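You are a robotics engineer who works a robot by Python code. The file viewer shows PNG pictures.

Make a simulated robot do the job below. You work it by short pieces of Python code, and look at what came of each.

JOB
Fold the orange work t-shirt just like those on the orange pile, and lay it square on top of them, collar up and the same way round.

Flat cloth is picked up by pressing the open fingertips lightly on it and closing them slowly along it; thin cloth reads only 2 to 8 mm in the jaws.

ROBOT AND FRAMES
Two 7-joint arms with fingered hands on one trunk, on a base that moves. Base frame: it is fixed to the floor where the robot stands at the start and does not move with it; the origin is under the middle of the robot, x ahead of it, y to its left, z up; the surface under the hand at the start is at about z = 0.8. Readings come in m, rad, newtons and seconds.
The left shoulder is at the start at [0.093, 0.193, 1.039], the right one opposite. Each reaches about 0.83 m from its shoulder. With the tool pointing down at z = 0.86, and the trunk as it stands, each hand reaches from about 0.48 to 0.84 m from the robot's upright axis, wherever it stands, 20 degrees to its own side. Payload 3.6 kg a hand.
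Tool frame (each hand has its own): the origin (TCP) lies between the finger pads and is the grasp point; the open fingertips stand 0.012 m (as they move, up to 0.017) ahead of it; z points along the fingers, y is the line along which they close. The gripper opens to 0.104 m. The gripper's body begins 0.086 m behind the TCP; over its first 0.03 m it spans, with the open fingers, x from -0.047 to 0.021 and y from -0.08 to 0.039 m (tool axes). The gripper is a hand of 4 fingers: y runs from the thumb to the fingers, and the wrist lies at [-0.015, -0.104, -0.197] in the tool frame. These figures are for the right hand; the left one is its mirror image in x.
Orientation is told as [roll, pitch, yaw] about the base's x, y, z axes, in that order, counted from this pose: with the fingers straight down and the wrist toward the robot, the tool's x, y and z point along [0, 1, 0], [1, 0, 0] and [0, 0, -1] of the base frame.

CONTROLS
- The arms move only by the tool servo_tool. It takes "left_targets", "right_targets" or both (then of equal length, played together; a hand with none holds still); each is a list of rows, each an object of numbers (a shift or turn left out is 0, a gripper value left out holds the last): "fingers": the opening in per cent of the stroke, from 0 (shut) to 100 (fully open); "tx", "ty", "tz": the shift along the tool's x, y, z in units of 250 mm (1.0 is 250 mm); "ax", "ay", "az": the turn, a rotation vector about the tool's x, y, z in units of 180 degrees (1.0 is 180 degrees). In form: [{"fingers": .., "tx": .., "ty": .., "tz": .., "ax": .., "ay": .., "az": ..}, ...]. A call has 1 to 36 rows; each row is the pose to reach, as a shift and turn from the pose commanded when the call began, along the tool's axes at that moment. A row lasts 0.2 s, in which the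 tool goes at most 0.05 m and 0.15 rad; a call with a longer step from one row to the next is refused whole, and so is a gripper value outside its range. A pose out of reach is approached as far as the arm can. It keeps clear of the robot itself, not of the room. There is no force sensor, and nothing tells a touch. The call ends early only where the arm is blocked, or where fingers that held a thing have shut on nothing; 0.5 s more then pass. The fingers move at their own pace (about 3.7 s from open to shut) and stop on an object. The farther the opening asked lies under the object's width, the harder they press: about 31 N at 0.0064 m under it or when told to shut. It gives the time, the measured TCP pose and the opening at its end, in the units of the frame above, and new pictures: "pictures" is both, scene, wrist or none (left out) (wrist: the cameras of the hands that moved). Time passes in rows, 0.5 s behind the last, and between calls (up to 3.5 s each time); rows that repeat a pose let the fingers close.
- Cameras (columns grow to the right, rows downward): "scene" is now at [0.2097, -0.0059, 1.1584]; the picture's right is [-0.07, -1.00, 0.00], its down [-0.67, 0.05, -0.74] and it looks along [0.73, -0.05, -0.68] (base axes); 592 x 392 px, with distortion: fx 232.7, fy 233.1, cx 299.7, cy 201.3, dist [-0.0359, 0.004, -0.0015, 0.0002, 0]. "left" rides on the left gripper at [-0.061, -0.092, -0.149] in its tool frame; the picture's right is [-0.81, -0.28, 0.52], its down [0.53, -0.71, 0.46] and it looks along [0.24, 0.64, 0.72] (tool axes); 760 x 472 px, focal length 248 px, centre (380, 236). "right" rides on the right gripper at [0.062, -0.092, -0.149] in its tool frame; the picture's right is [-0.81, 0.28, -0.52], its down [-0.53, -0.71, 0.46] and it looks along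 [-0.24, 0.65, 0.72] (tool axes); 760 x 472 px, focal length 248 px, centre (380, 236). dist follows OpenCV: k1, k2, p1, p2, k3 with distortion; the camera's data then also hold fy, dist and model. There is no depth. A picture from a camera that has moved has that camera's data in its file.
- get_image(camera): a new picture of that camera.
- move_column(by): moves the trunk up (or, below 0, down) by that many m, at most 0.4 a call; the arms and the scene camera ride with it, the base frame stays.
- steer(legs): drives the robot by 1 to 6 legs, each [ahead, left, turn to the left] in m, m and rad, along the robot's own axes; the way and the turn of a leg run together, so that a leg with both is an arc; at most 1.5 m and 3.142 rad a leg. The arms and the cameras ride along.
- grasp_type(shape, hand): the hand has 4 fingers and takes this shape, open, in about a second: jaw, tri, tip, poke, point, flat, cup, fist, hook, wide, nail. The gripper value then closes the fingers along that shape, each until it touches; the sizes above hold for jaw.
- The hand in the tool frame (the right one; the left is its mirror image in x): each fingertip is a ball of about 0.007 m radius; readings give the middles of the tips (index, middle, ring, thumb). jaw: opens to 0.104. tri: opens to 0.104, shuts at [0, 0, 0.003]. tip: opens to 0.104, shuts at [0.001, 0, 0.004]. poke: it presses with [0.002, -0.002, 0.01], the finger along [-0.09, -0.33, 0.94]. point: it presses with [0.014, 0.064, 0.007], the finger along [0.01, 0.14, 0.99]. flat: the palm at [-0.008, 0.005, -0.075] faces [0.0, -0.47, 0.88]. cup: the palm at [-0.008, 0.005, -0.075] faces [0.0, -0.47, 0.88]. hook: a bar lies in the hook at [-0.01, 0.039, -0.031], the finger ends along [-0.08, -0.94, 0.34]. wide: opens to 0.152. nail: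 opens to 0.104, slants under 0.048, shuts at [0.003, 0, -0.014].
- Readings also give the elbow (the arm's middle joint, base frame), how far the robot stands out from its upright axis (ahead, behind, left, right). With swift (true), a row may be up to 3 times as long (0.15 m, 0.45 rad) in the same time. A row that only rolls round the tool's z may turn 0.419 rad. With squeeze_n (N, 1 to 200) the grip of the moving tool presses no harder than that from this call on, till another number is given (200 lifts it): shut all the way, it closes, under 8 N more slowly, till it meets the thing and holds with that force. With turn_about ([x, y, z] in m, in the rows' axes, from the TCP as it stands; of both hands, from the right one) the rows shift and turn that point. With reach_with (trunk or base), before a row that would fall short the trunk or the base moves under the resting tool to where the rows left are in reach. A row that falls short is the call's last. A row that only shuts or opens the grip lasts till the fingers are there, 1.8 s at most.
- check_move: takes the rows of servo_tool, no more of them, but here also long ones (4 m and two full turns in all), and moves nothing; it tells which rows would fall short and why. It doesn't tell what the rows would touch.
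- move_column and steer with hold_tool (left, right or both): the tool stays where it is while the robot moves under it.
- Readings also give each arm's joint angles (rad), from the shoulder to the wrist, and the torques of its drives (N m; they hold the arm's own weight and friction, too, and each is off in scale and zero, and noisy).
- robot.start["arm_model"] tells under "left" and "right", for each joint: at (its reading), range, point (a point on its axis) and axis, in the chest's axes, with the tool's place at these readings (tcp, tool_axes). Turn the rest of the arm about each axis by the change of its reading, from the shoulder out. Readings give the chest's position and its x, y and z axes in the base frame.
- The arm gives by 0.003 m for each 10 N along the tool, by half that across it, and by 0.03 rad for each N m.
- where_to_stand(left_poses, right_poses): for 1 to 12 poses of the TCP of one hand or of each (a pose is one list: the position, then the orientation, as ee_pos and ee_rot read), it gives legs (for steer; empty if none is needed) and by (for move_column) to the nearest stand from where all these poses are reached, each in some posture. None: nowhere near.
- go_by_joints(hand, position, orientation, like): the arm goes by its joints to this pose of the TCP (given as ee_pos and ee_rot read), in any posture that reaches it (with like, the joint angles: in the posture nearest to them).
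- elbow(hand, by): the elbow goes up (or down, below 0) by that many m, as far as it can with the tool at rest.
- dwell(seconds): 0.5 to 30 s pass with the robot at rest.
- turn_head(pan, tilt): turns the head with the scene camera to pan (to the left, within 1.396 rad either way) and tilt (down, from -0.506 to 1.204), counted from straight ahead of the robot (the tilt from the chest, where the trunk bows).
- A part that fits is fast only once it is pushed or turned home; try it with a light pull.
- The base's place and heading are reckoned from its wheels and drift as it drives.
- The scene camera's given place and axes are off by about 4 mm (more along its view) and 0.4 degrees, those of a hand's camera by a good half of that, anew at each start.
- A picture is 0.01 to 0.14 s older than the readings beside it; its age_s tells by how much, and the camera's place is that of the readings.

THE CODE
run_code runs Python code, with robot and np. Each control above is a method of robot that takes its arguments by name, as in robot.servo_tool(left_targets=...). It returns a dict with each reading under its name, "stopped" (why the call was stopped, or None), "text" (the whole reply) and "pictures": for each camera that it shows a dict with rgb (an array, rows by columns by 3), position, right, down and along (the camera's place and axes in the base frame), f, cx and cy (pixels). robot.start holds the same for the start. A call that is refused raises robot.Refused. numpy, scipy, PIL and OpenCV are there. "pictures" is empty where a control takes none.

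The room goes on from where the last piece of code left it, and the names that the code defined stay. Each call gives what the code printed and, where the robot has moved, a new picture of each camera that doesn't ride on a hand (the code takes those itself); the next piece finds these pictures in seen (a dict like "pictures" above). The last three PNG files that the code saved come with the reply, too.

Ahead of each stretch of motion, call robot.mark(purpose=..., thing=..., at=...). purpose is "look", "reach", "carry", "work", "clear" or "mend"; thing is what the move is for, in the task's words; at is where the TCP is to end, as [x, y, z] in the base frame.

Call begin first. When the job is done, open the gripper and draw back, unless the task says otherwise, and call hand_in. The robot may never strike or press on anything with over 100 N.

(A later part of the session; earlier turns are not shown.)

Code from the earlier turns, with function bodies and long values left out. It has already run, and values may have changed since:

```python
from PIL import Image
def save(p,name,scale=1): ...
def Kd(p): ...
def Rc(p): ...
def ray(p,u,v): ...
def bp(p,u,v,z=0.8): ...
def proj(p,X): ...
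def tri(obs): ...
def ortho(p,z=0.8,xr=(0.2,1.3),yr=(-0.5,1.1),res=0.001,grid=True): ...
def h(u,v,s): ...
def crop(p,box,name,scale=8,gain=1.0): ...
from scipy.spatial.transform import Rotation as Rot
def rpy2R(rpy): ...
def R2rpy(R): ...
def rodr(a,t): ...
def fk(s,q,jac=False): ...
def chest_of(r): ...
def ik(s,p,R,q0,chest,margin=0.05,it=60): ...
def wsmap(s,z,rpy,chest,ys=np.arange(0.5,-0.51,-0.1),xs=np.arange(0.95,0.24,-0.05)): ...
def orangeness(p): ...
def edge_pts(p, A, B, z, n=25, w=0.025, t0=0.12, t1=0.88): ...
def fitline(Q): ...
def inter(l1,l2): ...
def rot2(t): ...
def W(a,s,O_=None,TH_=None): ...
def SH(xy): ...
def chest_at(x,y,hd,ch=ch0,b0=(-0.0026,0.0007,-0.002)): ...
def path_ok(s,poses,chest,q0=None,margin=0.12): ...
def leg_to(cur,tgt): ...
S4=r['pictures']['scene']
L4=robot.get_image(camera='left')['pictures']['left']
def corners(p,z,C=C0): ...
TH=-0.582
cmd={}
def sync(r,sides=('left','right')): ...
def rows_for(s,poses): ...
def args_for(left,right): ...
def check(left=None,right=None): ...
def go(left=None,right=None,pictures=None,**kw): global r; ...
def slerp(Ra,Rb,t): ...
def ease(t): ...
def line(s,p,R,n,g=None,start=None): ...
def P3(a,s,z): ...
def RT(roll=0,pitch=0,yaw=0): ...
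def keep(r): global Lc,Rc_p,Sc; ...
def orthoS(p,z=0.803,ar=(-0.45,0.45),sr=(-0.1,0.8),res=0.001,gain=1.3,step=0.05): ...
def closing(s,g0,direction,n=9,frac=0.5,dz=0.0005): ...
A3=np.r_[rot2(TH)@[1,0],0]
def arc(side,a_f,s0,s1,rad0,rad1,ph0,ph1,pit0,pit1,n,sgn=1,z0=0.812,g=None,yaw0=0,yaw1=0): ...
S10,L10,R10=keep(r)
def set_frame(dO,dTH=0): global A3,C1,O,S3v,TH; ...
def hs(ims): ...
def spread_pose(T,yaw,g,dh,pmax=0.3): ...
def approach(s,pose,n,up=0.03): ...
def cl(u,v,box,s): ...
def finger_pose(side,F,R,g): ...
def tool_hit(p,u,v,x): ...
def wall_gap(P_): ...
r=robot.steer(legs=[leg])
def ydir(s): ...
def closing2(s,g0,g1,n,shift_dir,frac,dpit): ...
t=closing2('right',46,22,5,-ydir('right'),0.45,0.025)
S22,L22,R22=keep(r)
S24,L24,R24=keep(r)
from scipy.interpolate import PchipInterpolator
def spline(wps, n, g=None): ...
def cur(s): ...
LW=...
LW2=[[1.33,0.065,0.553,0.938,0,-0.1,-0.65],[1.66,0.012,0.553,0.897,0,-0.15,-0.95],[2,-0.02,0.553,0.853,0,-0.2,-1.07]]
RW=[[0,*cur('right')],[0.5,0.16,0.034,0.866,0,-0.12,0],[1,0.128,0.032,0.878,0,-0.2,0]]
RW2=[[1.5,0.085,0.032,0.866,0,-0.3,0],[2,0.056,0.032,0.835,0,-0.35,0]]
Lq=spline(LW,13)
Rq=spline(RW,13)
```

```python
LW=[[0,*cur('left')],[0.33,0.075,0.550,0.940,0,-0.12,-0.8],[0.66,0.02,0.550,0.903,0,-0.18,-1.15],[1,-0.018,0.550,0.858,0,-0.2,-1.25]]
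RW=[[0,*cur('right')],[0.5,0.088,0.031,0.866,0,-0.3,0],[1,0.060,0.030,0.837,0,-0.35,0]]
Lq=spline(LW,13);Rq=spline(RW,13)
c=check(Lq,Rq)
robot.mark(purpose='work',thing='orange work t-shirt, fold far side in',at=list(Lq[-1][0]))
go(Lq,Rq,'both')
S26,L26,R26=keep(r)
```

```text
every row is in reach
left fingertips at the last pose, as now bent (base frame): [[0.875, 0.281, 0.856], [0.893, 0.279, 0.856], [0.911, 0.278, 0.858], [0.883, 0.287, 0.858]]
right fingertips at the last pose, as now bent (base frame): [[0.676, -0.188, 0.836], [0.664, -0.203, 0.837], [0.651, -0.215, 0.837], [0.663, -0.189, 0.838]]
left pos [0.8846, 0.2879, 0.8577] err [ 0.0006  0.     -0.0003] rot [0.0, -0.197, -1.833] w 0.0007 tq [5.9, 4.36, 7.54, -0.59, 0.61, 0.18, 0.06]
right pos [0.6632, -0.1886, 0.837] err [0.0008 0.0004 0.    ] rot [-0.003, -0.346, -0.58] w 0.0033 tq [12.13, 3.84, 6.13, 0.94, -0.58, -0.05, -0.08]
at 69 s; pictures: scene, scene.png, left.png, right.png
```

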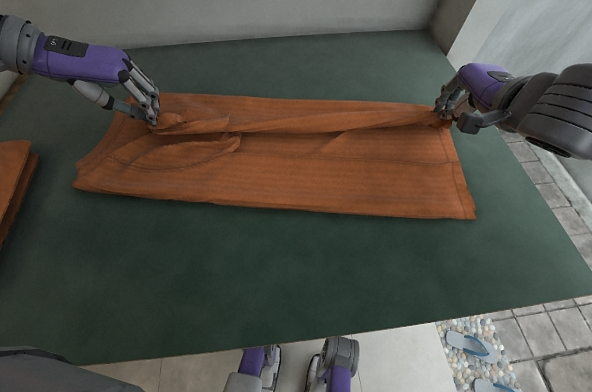

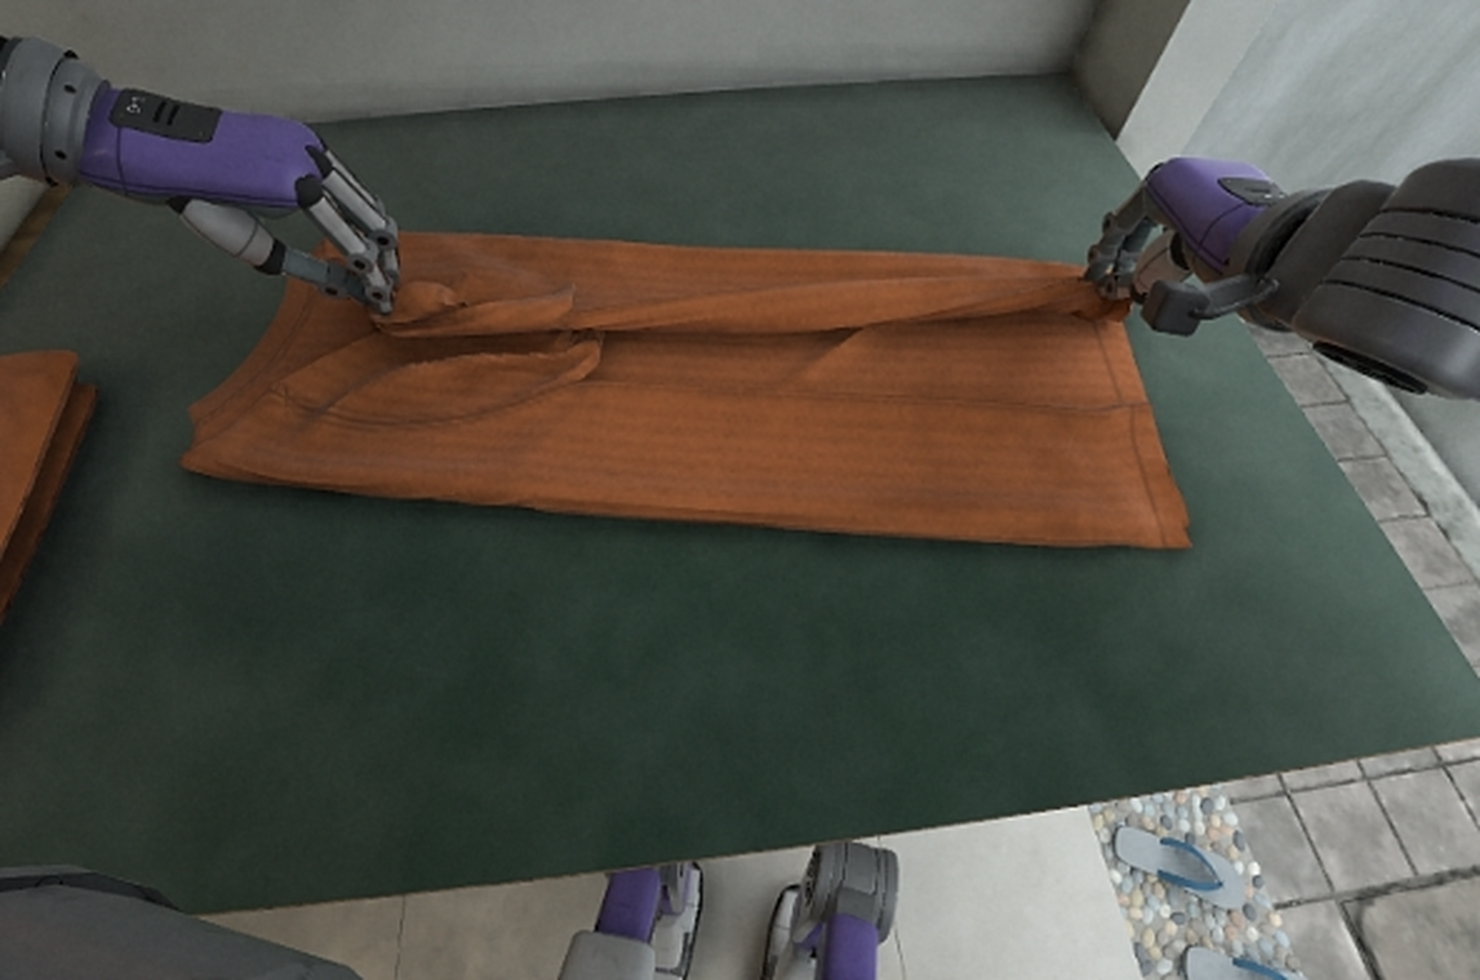

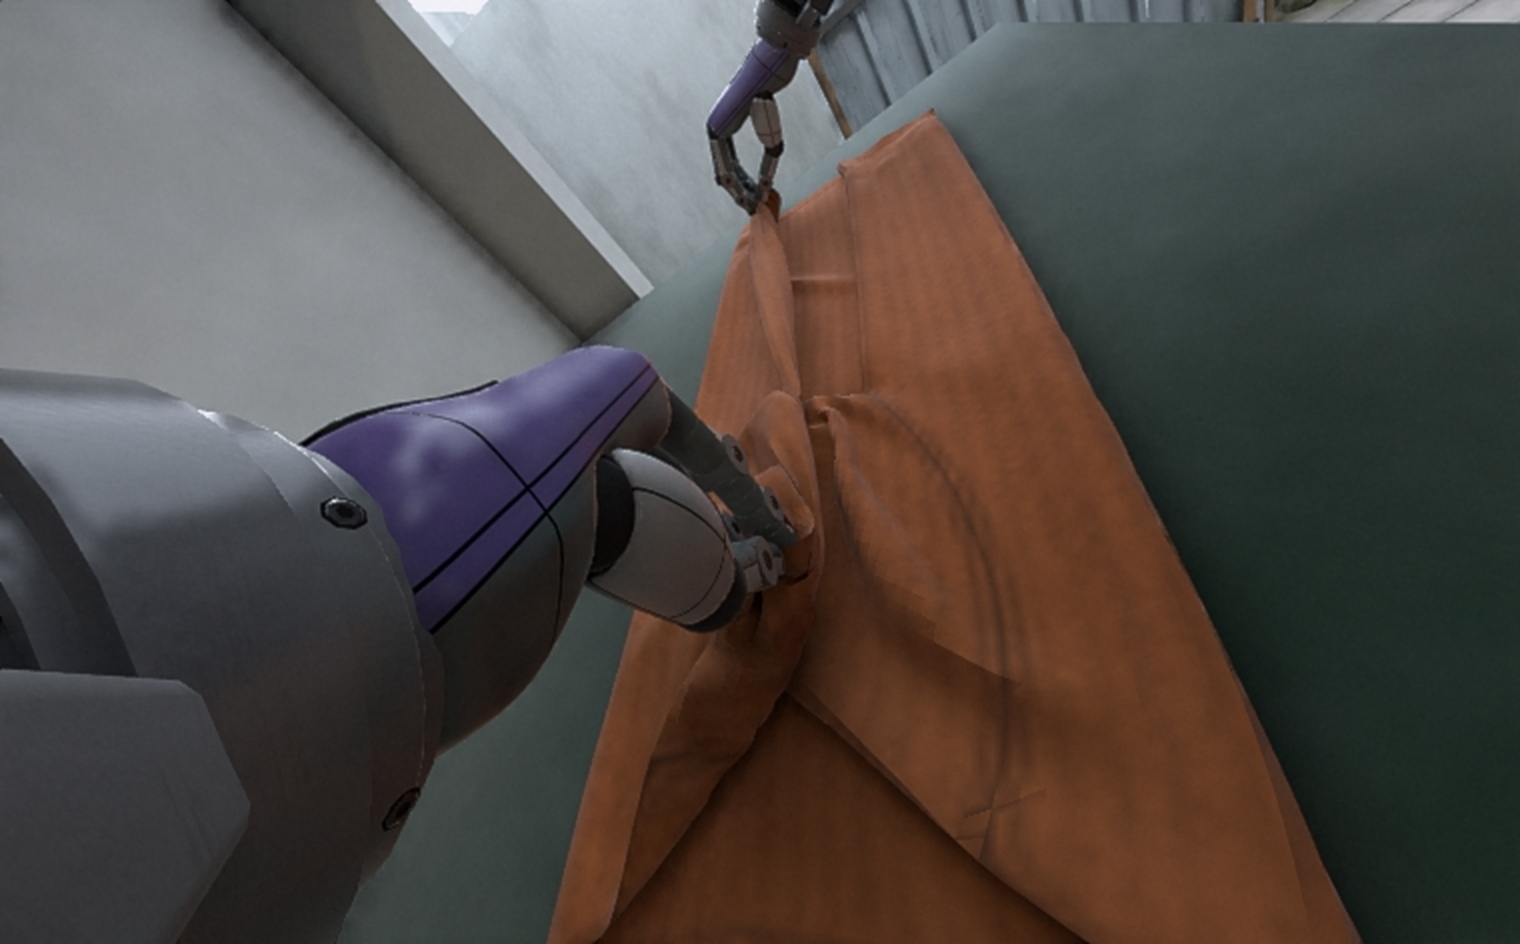

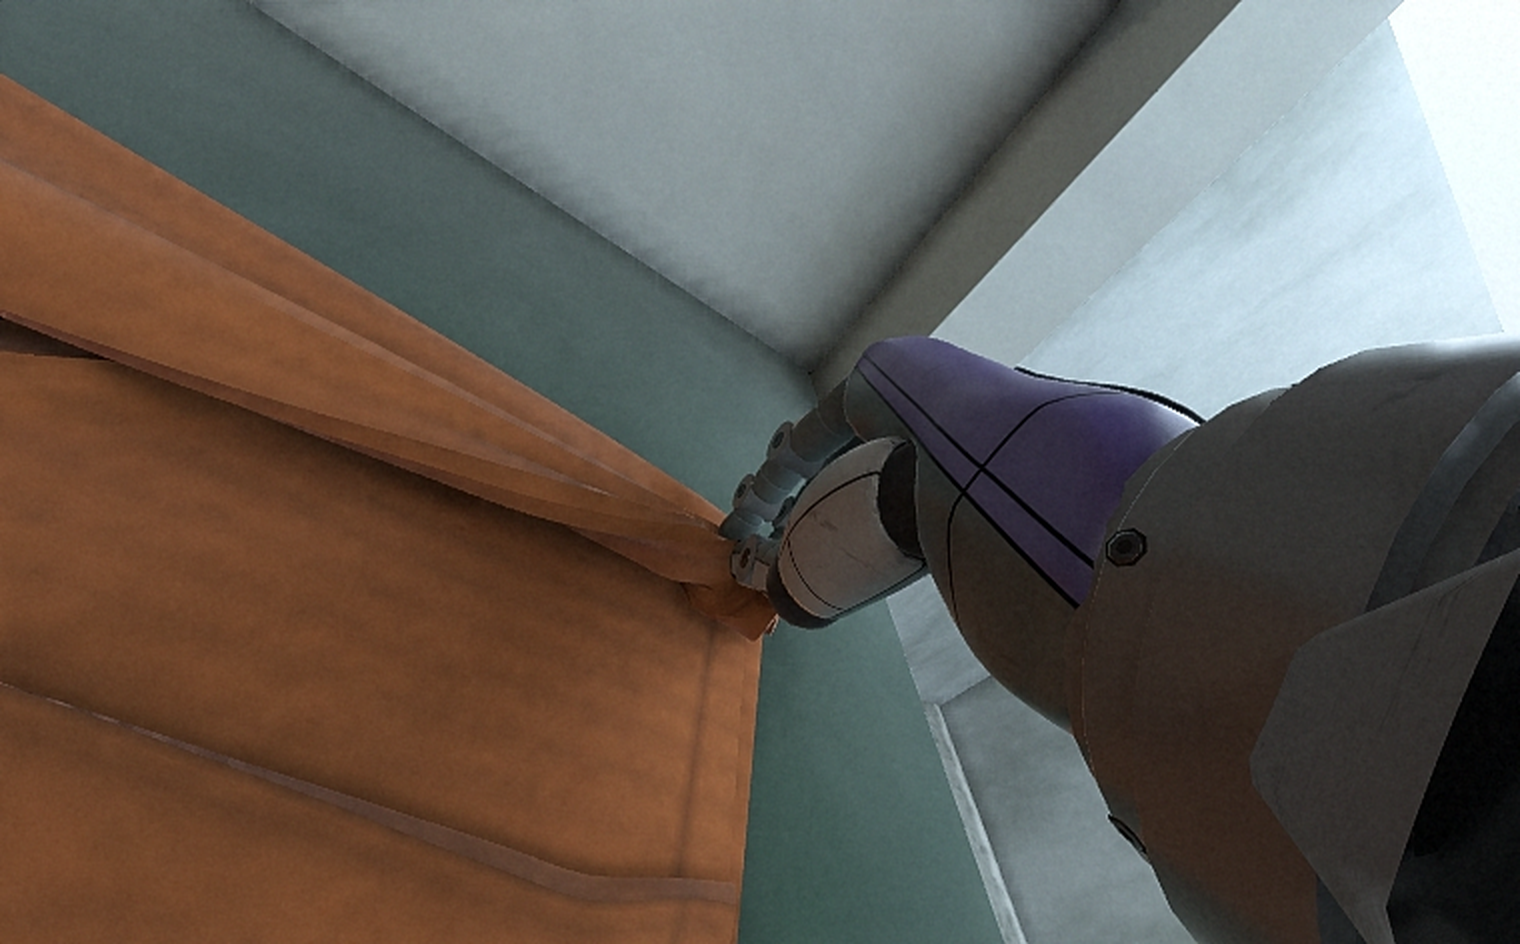

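```python
def edge_line(p,a,s0,s1,z,sgn,w=0.03,n=12):
    A,B=(W(a,s0),W(a,s1)) if sgn>0 else (W(a,s1),W(a,s0))
    uv=edge_pts(p,A,B,z,n=n,w=w,t0=0,t1=1)
    return np.array([SH(bp(p,u,v,z)) for u,v in uv])
for nm,p in [('S',S26),('L',L26),('R',R26)]:
    for z in (0.808,0.815):
        print(nm,z,'far',edge_line(p,0.14,0.03,0.64,z,1).round(3).tolist())
    print(nm,'near',edge_line(p,-0.135,0.03,0.64,0.806,-1).round(3).tolist())
Image.fromarray(orthoS(S26,z=0.81,ar=(-0.22,0.25),sr=(-0.08,0.78),res=0.0006)).save('o_s.png')
crop(S26,(100,80,300,170),'c1.png',7,1.5)
```

```text
S 0.808 far [[0.122, 0.03], [0.125, 0.085], [0.124, 0.141], [0.123, 0.196], [0.121, 0.252], [0.119, 0.307], [0.12, 0.418], [0.12, 0.474], [0.121, 0.529], [0.12, 0.585]]
S 0.815 far []
S near [[-0.13, 0.64], [-0.132, 0.585], [-0.135, 0.529], [-0.135, 0.474], [-0.136, 0.418], [-0.137, 0.363], [-0.136, 0.307], [-0.137, 0.252], [-0.137, 0.196], [-0.137, 0.141], [-0.136, 0.085], [-0.133, 0.03]]
L 0.808 far [[0.121, 0.086], [0.119, 0.141]]
L 0.815 far []
L near [[-0.138, 0.585], [-0.14, 0.529], [-0.14, 0.474], [-0.14, 0.418], [-0.141, 0.363], [-0.14, 0.307], [-0.139, 0.252], [-0.138, 0.196], [-0.137, 0.141], [-0.136, 0.086], [-0.133, 0.03]]
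R 0.808 far [[0.126, 0.085], [0.125, 0.141], [0.123, 0.196], [0.12, 0.252], [0.118, 0.307]]
R 0.815 far []
R near []
at 69 s; pictures: o_s.png, c1.png
```

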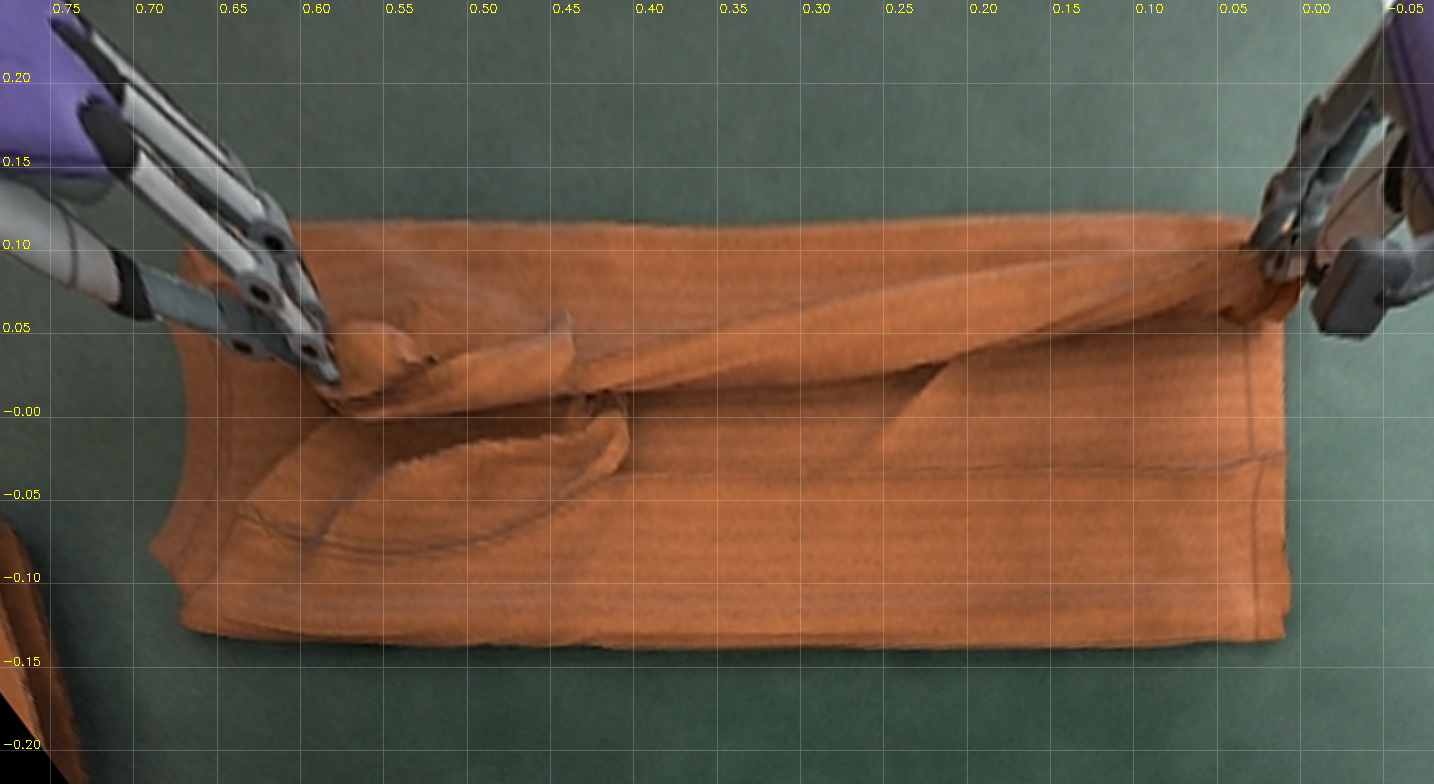

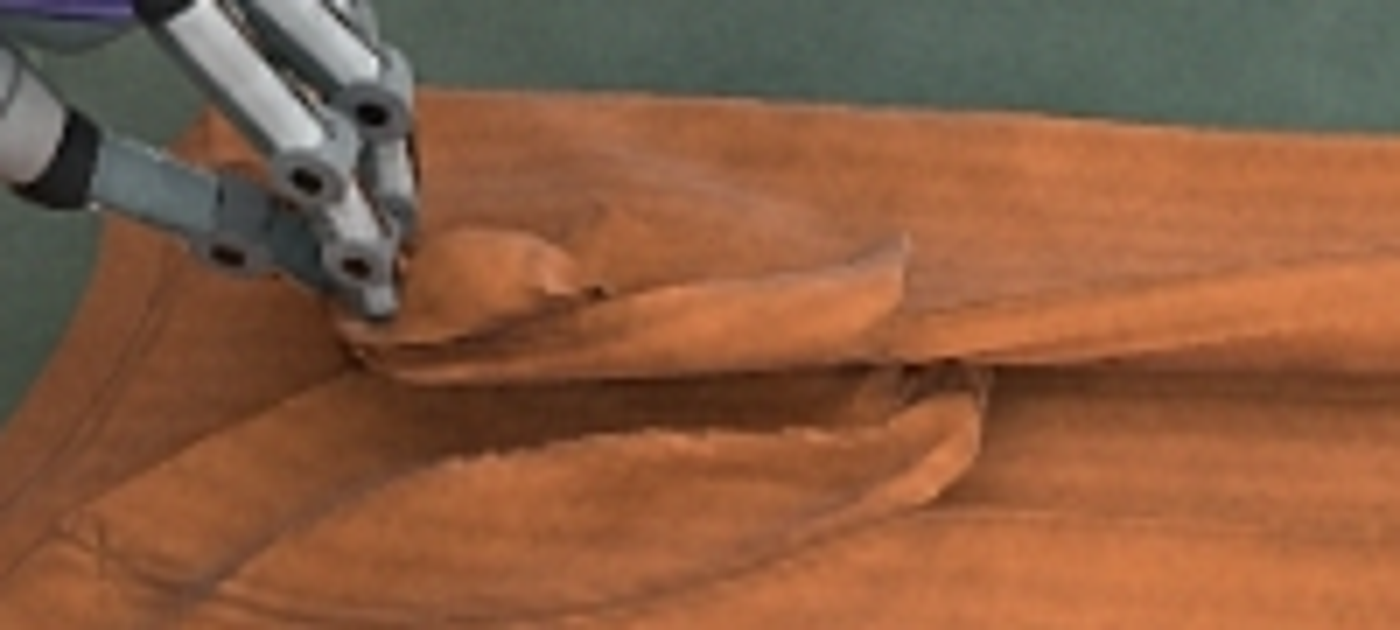

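```python
Lq=line('left',P3(-0.002,0.543,0.840),RT(0,-0.2,-1.25),4);Rq=line('right',P3(0.073,0.031,0.825),RT(0,-0.35,0),4)
go(Lq,Rq,'both')
S27,L27,R27=keep(r)
for nm,p in [('S',S27),('L',L27),('R',R27)]:
    print(nm,'far',edge_line(p,0.125,0.03,0.64,0.81,1).round(3).tolist())
Image.fromarray(orthoS(S27,z=0.81,ar=(-0.22,0.25),sr=(-0.08,0.78),res=0.0006)).save('scene.png')
```

```text
left pos [0.894, 0.2737, 0.8392] err [ 0.0005  0.0005 -0.0008] rot [0.0, -0.195, -1.833] w 0.0007 tq [6.53, 4.0, 7.63, 0.07, 0.59, 0.32, 0.06]
right pos [0.6738, -0.195, 0.8251] err [0.     0.0003 0.0001] rot [-0.003, -0.346, -0.58] w 0.0033 tq [12.36, 3.62, 6.2, 1.33, -0.6, -0.06, -0.01]
S far [[0.123, 0.085], [0.123, 0.141], [0.122, 0.196], [0.121, 0.252], [0.119, 0.307], [0.118, 0.363], [0.119, 0.418], [0.118, 0.474], [0.118, 0.529], [0.107, 0.64]]
L far [[0.117, 0.03], [0.118, 0.086], [0.117, 0.141], [0.116, 0.196], [0.115, 0.252], [0.112, 0.307], [0.108, 0.363], [0.111, 0.529], [0.109, 0.585], [0.107, 0.64]]
R far [[0.124, 0.085], [0.125, 0.141], [0.123, 0.196], [0.122, 0.252]]
at 71 s; pictures: scene, left.png, right.png, scene.png
```

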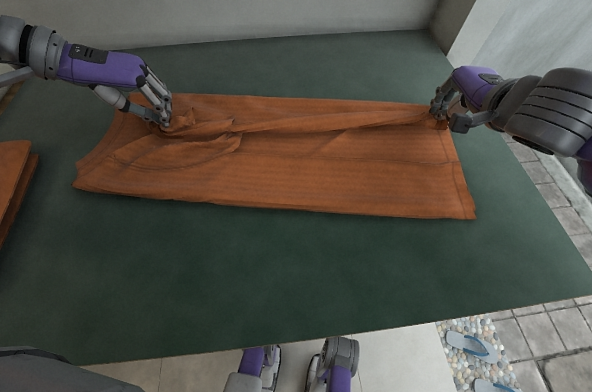

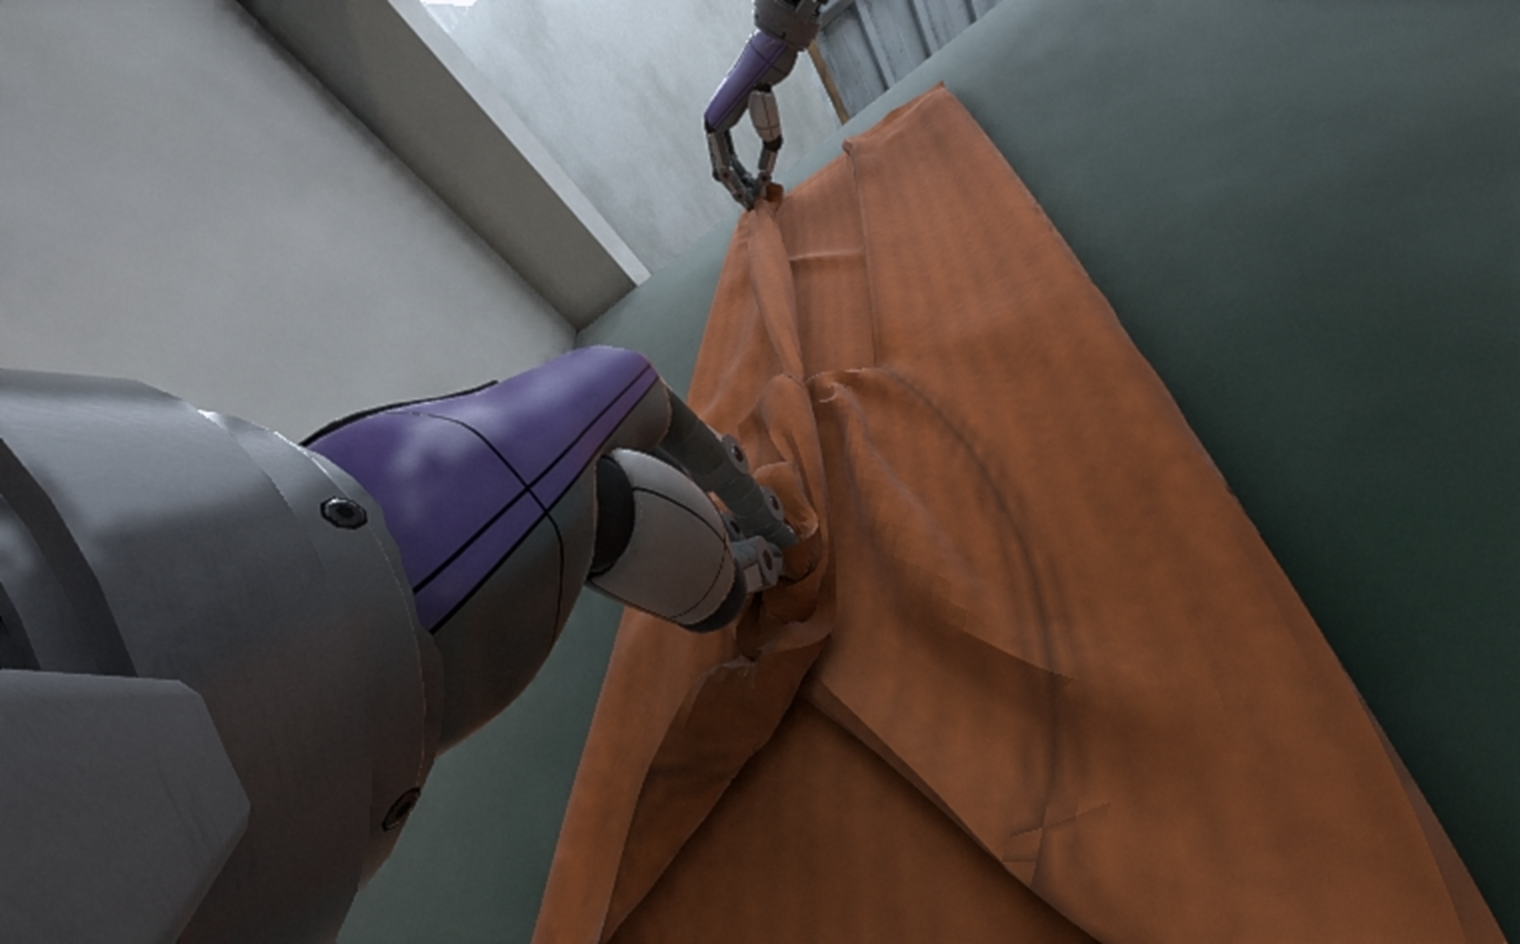

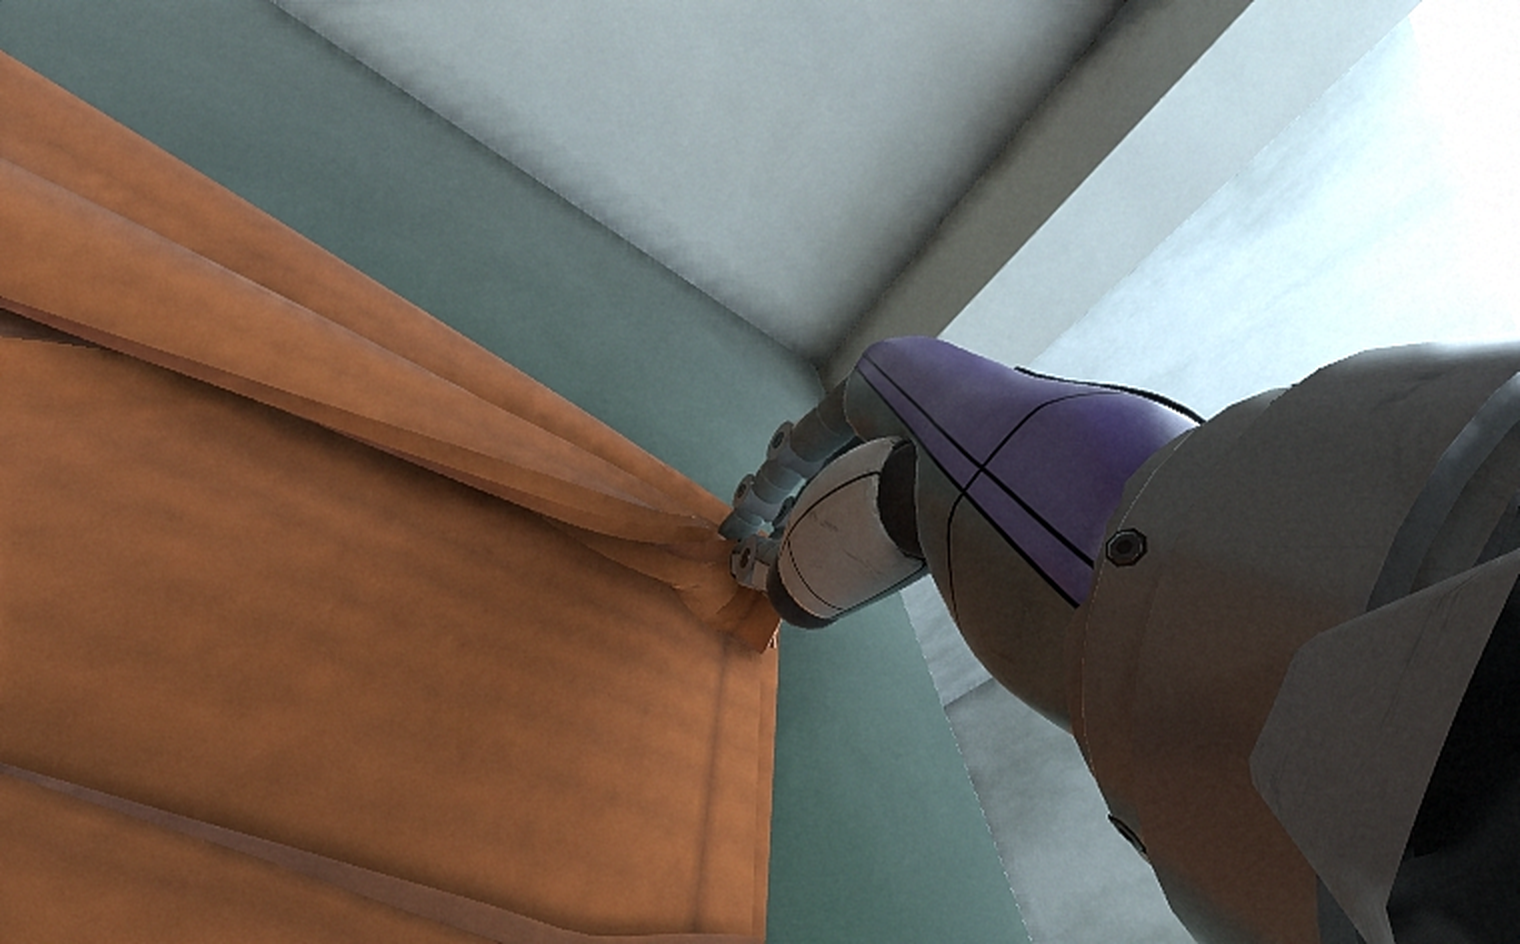

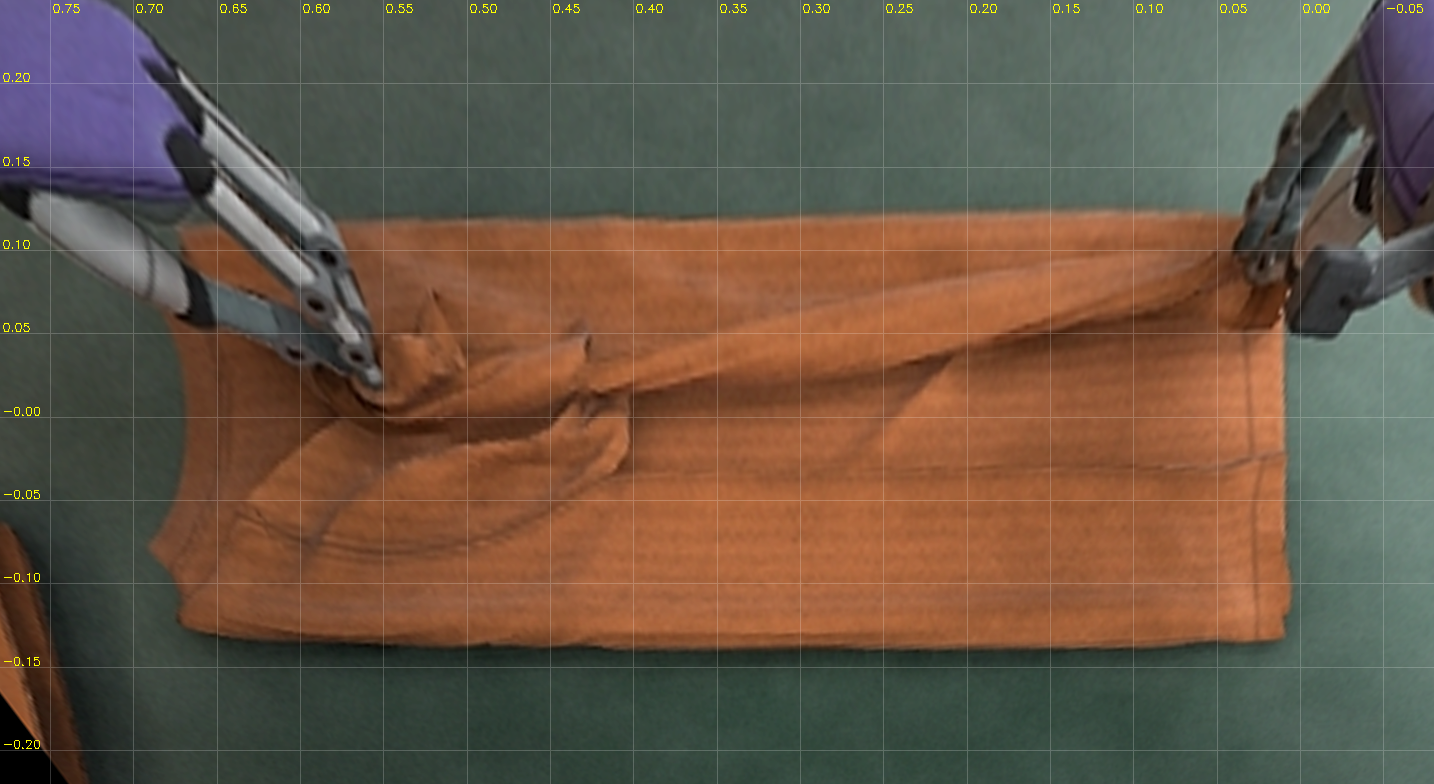

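```python
crop(S10,(0,75,125,230),'c1.png',7,1.5)
crop(L10,(180,320,380,472),'c2.png',7,1.7)
print(S10['position'],L10['position'],S4['position'],L4['position'],S27['position'])
Image.fromarray(hs([orthoS(p,z=0.832,ar=(-0.42,0.02),sr=(0.66,1.1),res=0.0008,step=0.02,gain=1.5) for p in (S10,L10,L4)])).save('o_s.png')
```

```text
[0.428  0.2706 1.1329] [0.6881 0.3128 1.1245] [0.2291 0.3531 1.133 ] [0.4669 0.4408 1.2461] [0.4975 0.2076 1.1332]
at 71 s; pictures: c1.png, c2.png, o_s.png
```

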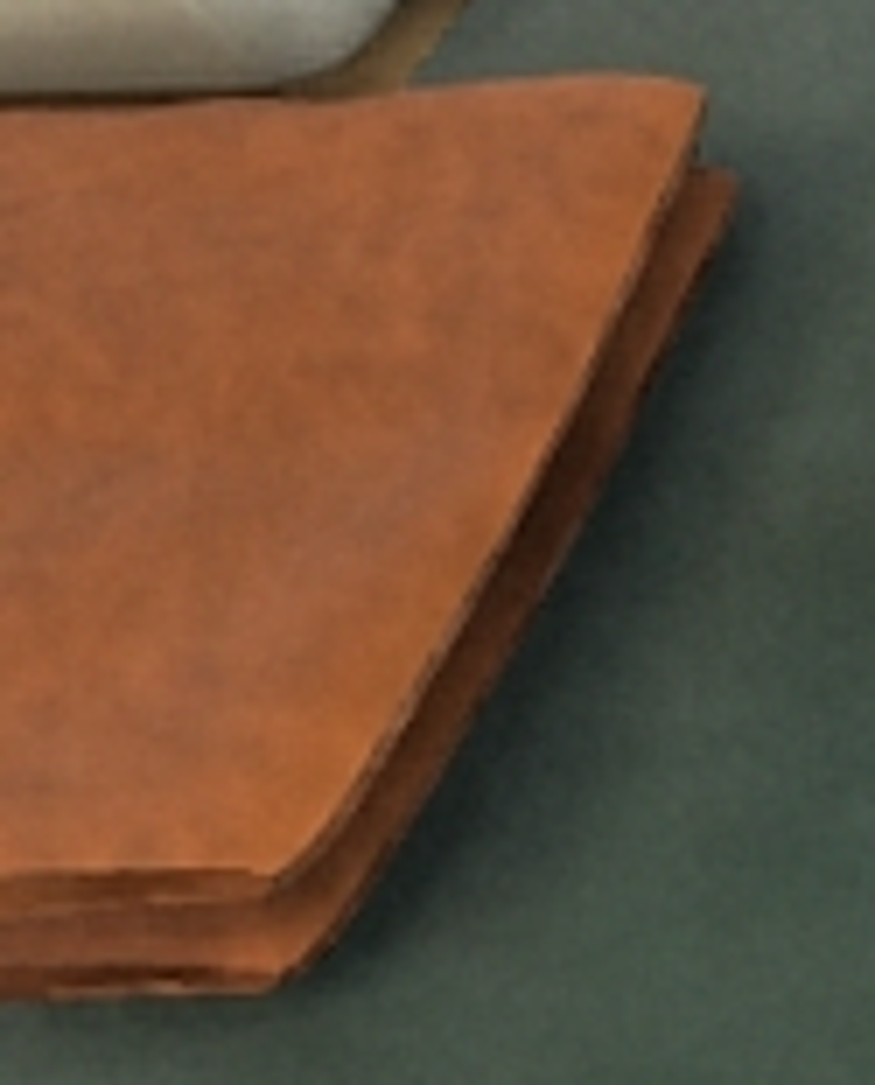

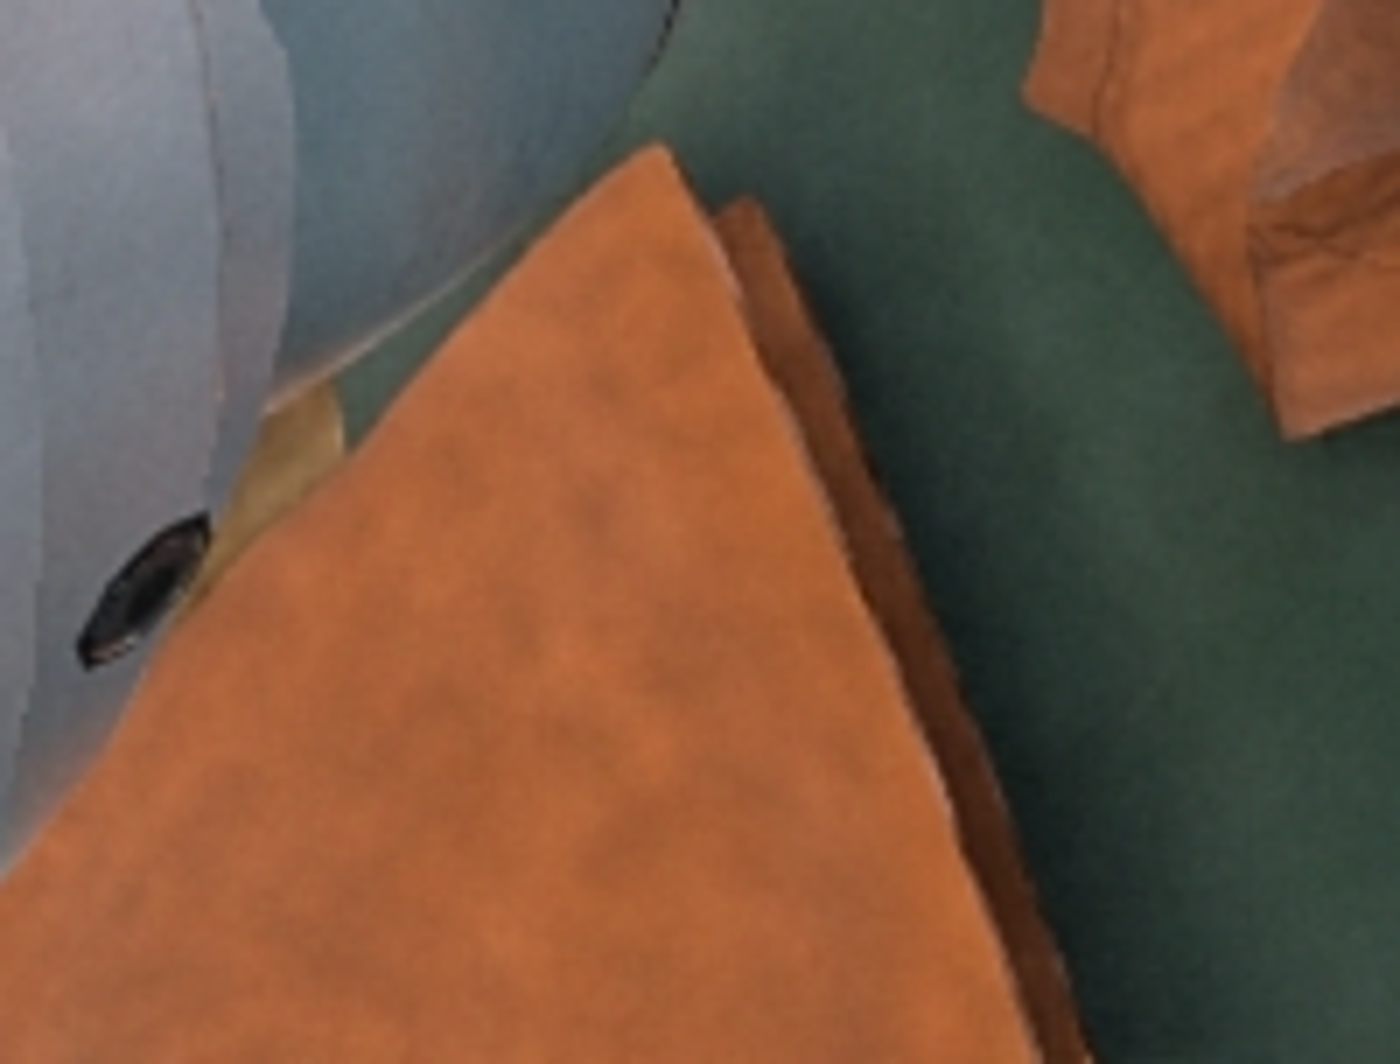

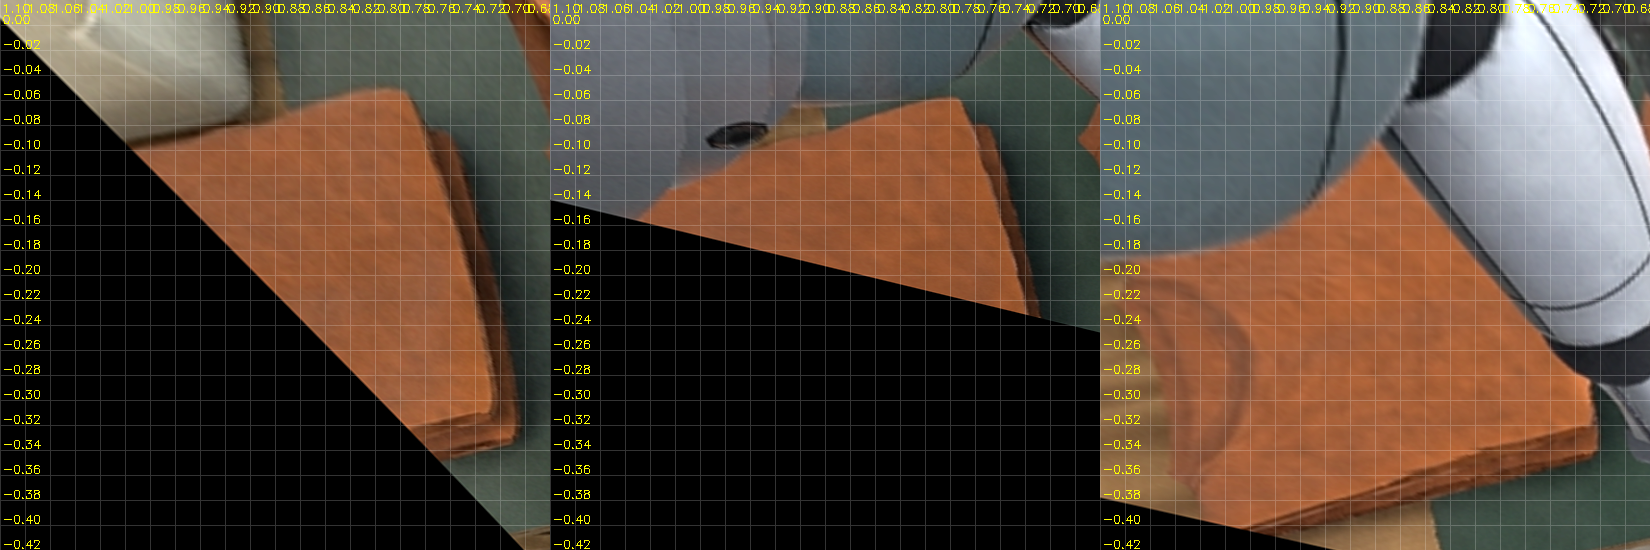

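```python
LW=[[0,*cur('left')],[0.5,0.055,0.546,0.893,0,-0.25,-1.15],[1,0.128,0.548,0.908,0,-0.25,-1.0]]
RW=[[0,*cur('right')],[0.5,0.095,0.031,0.853,0,-0.65,0],[1,0.128,0.031,0.862,0,-0.9,0]]
LW2=[[1.5,0.07,0.548,0.892,0,-0.3,-1.15],[2,0.016,0.548,0.848,0,-0.3,-1.25]]
RW2=[[1.5,0.10,0.031,0.857,0,-0.9,0],[2,0.079,0.031,0.838,0,-0.82,0]]
c=check(spline(LW+LW2,18),spline(RW+RW2,18))
if 'every row' in c['text']:
    Lq=spline(LW,9);Rq=spline(RW,9)
    robot.mark(purpose='mend',thing='orange work t-shirt, re-lay far flap wider',at=list(P3(0.016,0.548,0.848)))
    go(Lq,Rq,'both')
    S28,L28,R28=keep(r)
    for nm,p in [('S',S28),('L',L28),('R',R28)]:
        print(nm,'far',edge_line(p,0.135,0.03,0.64,0.81,1).round(3).tolist())
```

```text
right hand would fall short: row 4, 5, 6, 7, 8, 9, 10, 11, 12, 13, 14, 15, 16, 17, 18 (row 4: joint 5 at its end (1 is at the shoulder); short by 0.008 m and 0.07 rad; another posture of the arm reaches the last pose; with reach_with the robot looks for a place from which the rows are in reach)
left fingertips at the last pose, as now bent (base frame): [[0.902, 0.26, 0.847], [0.921, 0.26, 0.847], [0.938, 0.257, 0.849], [0.911, 0.265, 0.85]]
right fingertips at the last pose, as now bent (base frame): [[0.691, -0.197, 0.842], [0.68, -0.212, 0.842], [0.666, -0.224, 0.84], [0.679, -0.199, 0.839]]
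at 74 s; pictures: scene
```

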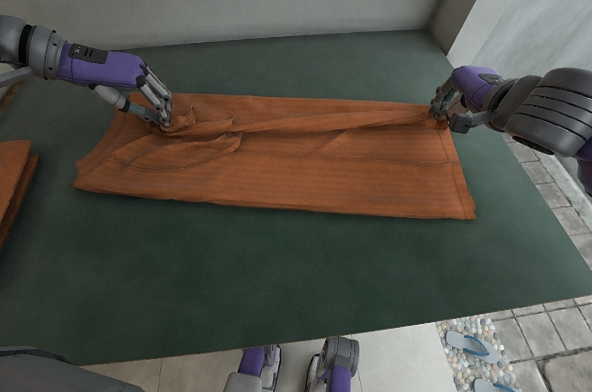

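```python
print(r['right_joint angles'],r['left_joint angles'])
for pit,yaw,roll in [(-0.5,0,0),(-0.6,0,0),(-0.8,0.3,0),(-0.8,0.5,0),(-0.8,-0.3,0),(-0.8,0,0.3),(-0.8,0,-0.3),(-0.7,0.3,-0.2)]:
    RW=[[0,*cur('right')],[0.5,0.095,0.031,0.853,roll/2,(pit-0.35)/2,yaw/2],[1,0.128,0.031,0.862,roll,pit,yaw]]
    RW2=[[1.5,0.10,0.031,0.857,roll,pit,yaw],[2,0.079,0.031,0.838,roll,pit+0.03,yaw]]
    t=robot.check_move(**args_for(None,spline(RW+RW2,18)))['text'].split('\n')[0]
    print(pit,yaw,roll,t[:170])
```

```text
[1.911, 1.077, -1.457, 2.154, -2.674, 1.038, -1.908] [1.845, 1.581, -1.306, 1.861, 2.281, -0.991, -1.105]
-0.5 0 0 every row is in reach
-0.6 0 0 right hand would fall short: row 9, 11, 12, 13, 14, 15, 16, 17, 18 (row 9: joint 5 at its end (1 is at the shoulder); short by 0.005 m and 0.035 rad; another posture of t
-0.8 0.3 0 every row is in reach
-0.8 0.5 0 every row is in reach
-0.8 -0.3 0 right hand would fall short: row 4, 5, 6, 7, 8, 9, 10, 11, 12, 13, 14, 15, 16, 17, 18 (row 4: joint 5 at its end (1 is at the shoulder); short by 0.004 m and 0.035 rad; a
-0.8 0 0.3 every row is in reach
-0.8 0 -0.3 right hand would fall short: row 4, 5, 6, 7, 8, 9, 10, 11, 12, 13, 14, 15, 16, 17, 18 (row 4: joint 5 at its end (1 is at the shoulder); short by 0.004 m and 0.035 rad; a
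-0.7 0.3 -0.2 every row is in reach
at 78 s; pictures: scene
```

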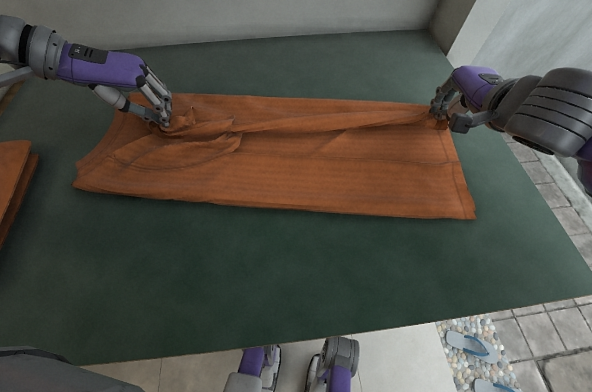

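```python
LW=[[0,*cur('left')],[0.5,0.055,0.546,0.893,0,-0.25,-1.15],[1,0.128,0.548,0.908,0,-0.25,-1.0]]
RW=[[0,*cur('right')],[0.5,0.095,0.031,0.853,0,-0.58,0.15],[1,0.128,0.031,0.862,0,-0.8,0.3]]
Lq=spline(LW,8);Rq=spline(RW,8)
robot.mark(purpose='mend',thing='orange work t-shirt, re-lay far flap wider',at=list(P3(0.016,0.548,0.848)))
go(Lq,Rq,'both')
S28,L28,R28=keep(r)
for nm,p in [('S',S28),('L',L28),('R',R28)]:
    print(nm,'far',edge_line(p,0.135,0.03,0.64,0.81,1).round(3).tolist())
```

```text
left pos [1.0055, 0.2054, 0.9075] err [ 0.0008 -0.0003 -0.0005] rot [-0.003, -0.251, -1.585] w 0.0007 tq [10.81, 0.9, 7.91, 0.48, 0.48, 0.52, 0.16]
right pos [0.7194, -0.2262, 0.8619] err [-0.0003 -0.0006 -0.0001] rot [0.002, -0.801, -0.286] w 0.0026 tq [11.65, 7.78, 6.33, 3.7, -0.27, -0.42, 0.07]
S far []
L far []
R far []
at 80 s; pictures: scene, scene.png, left.png, right.png
```

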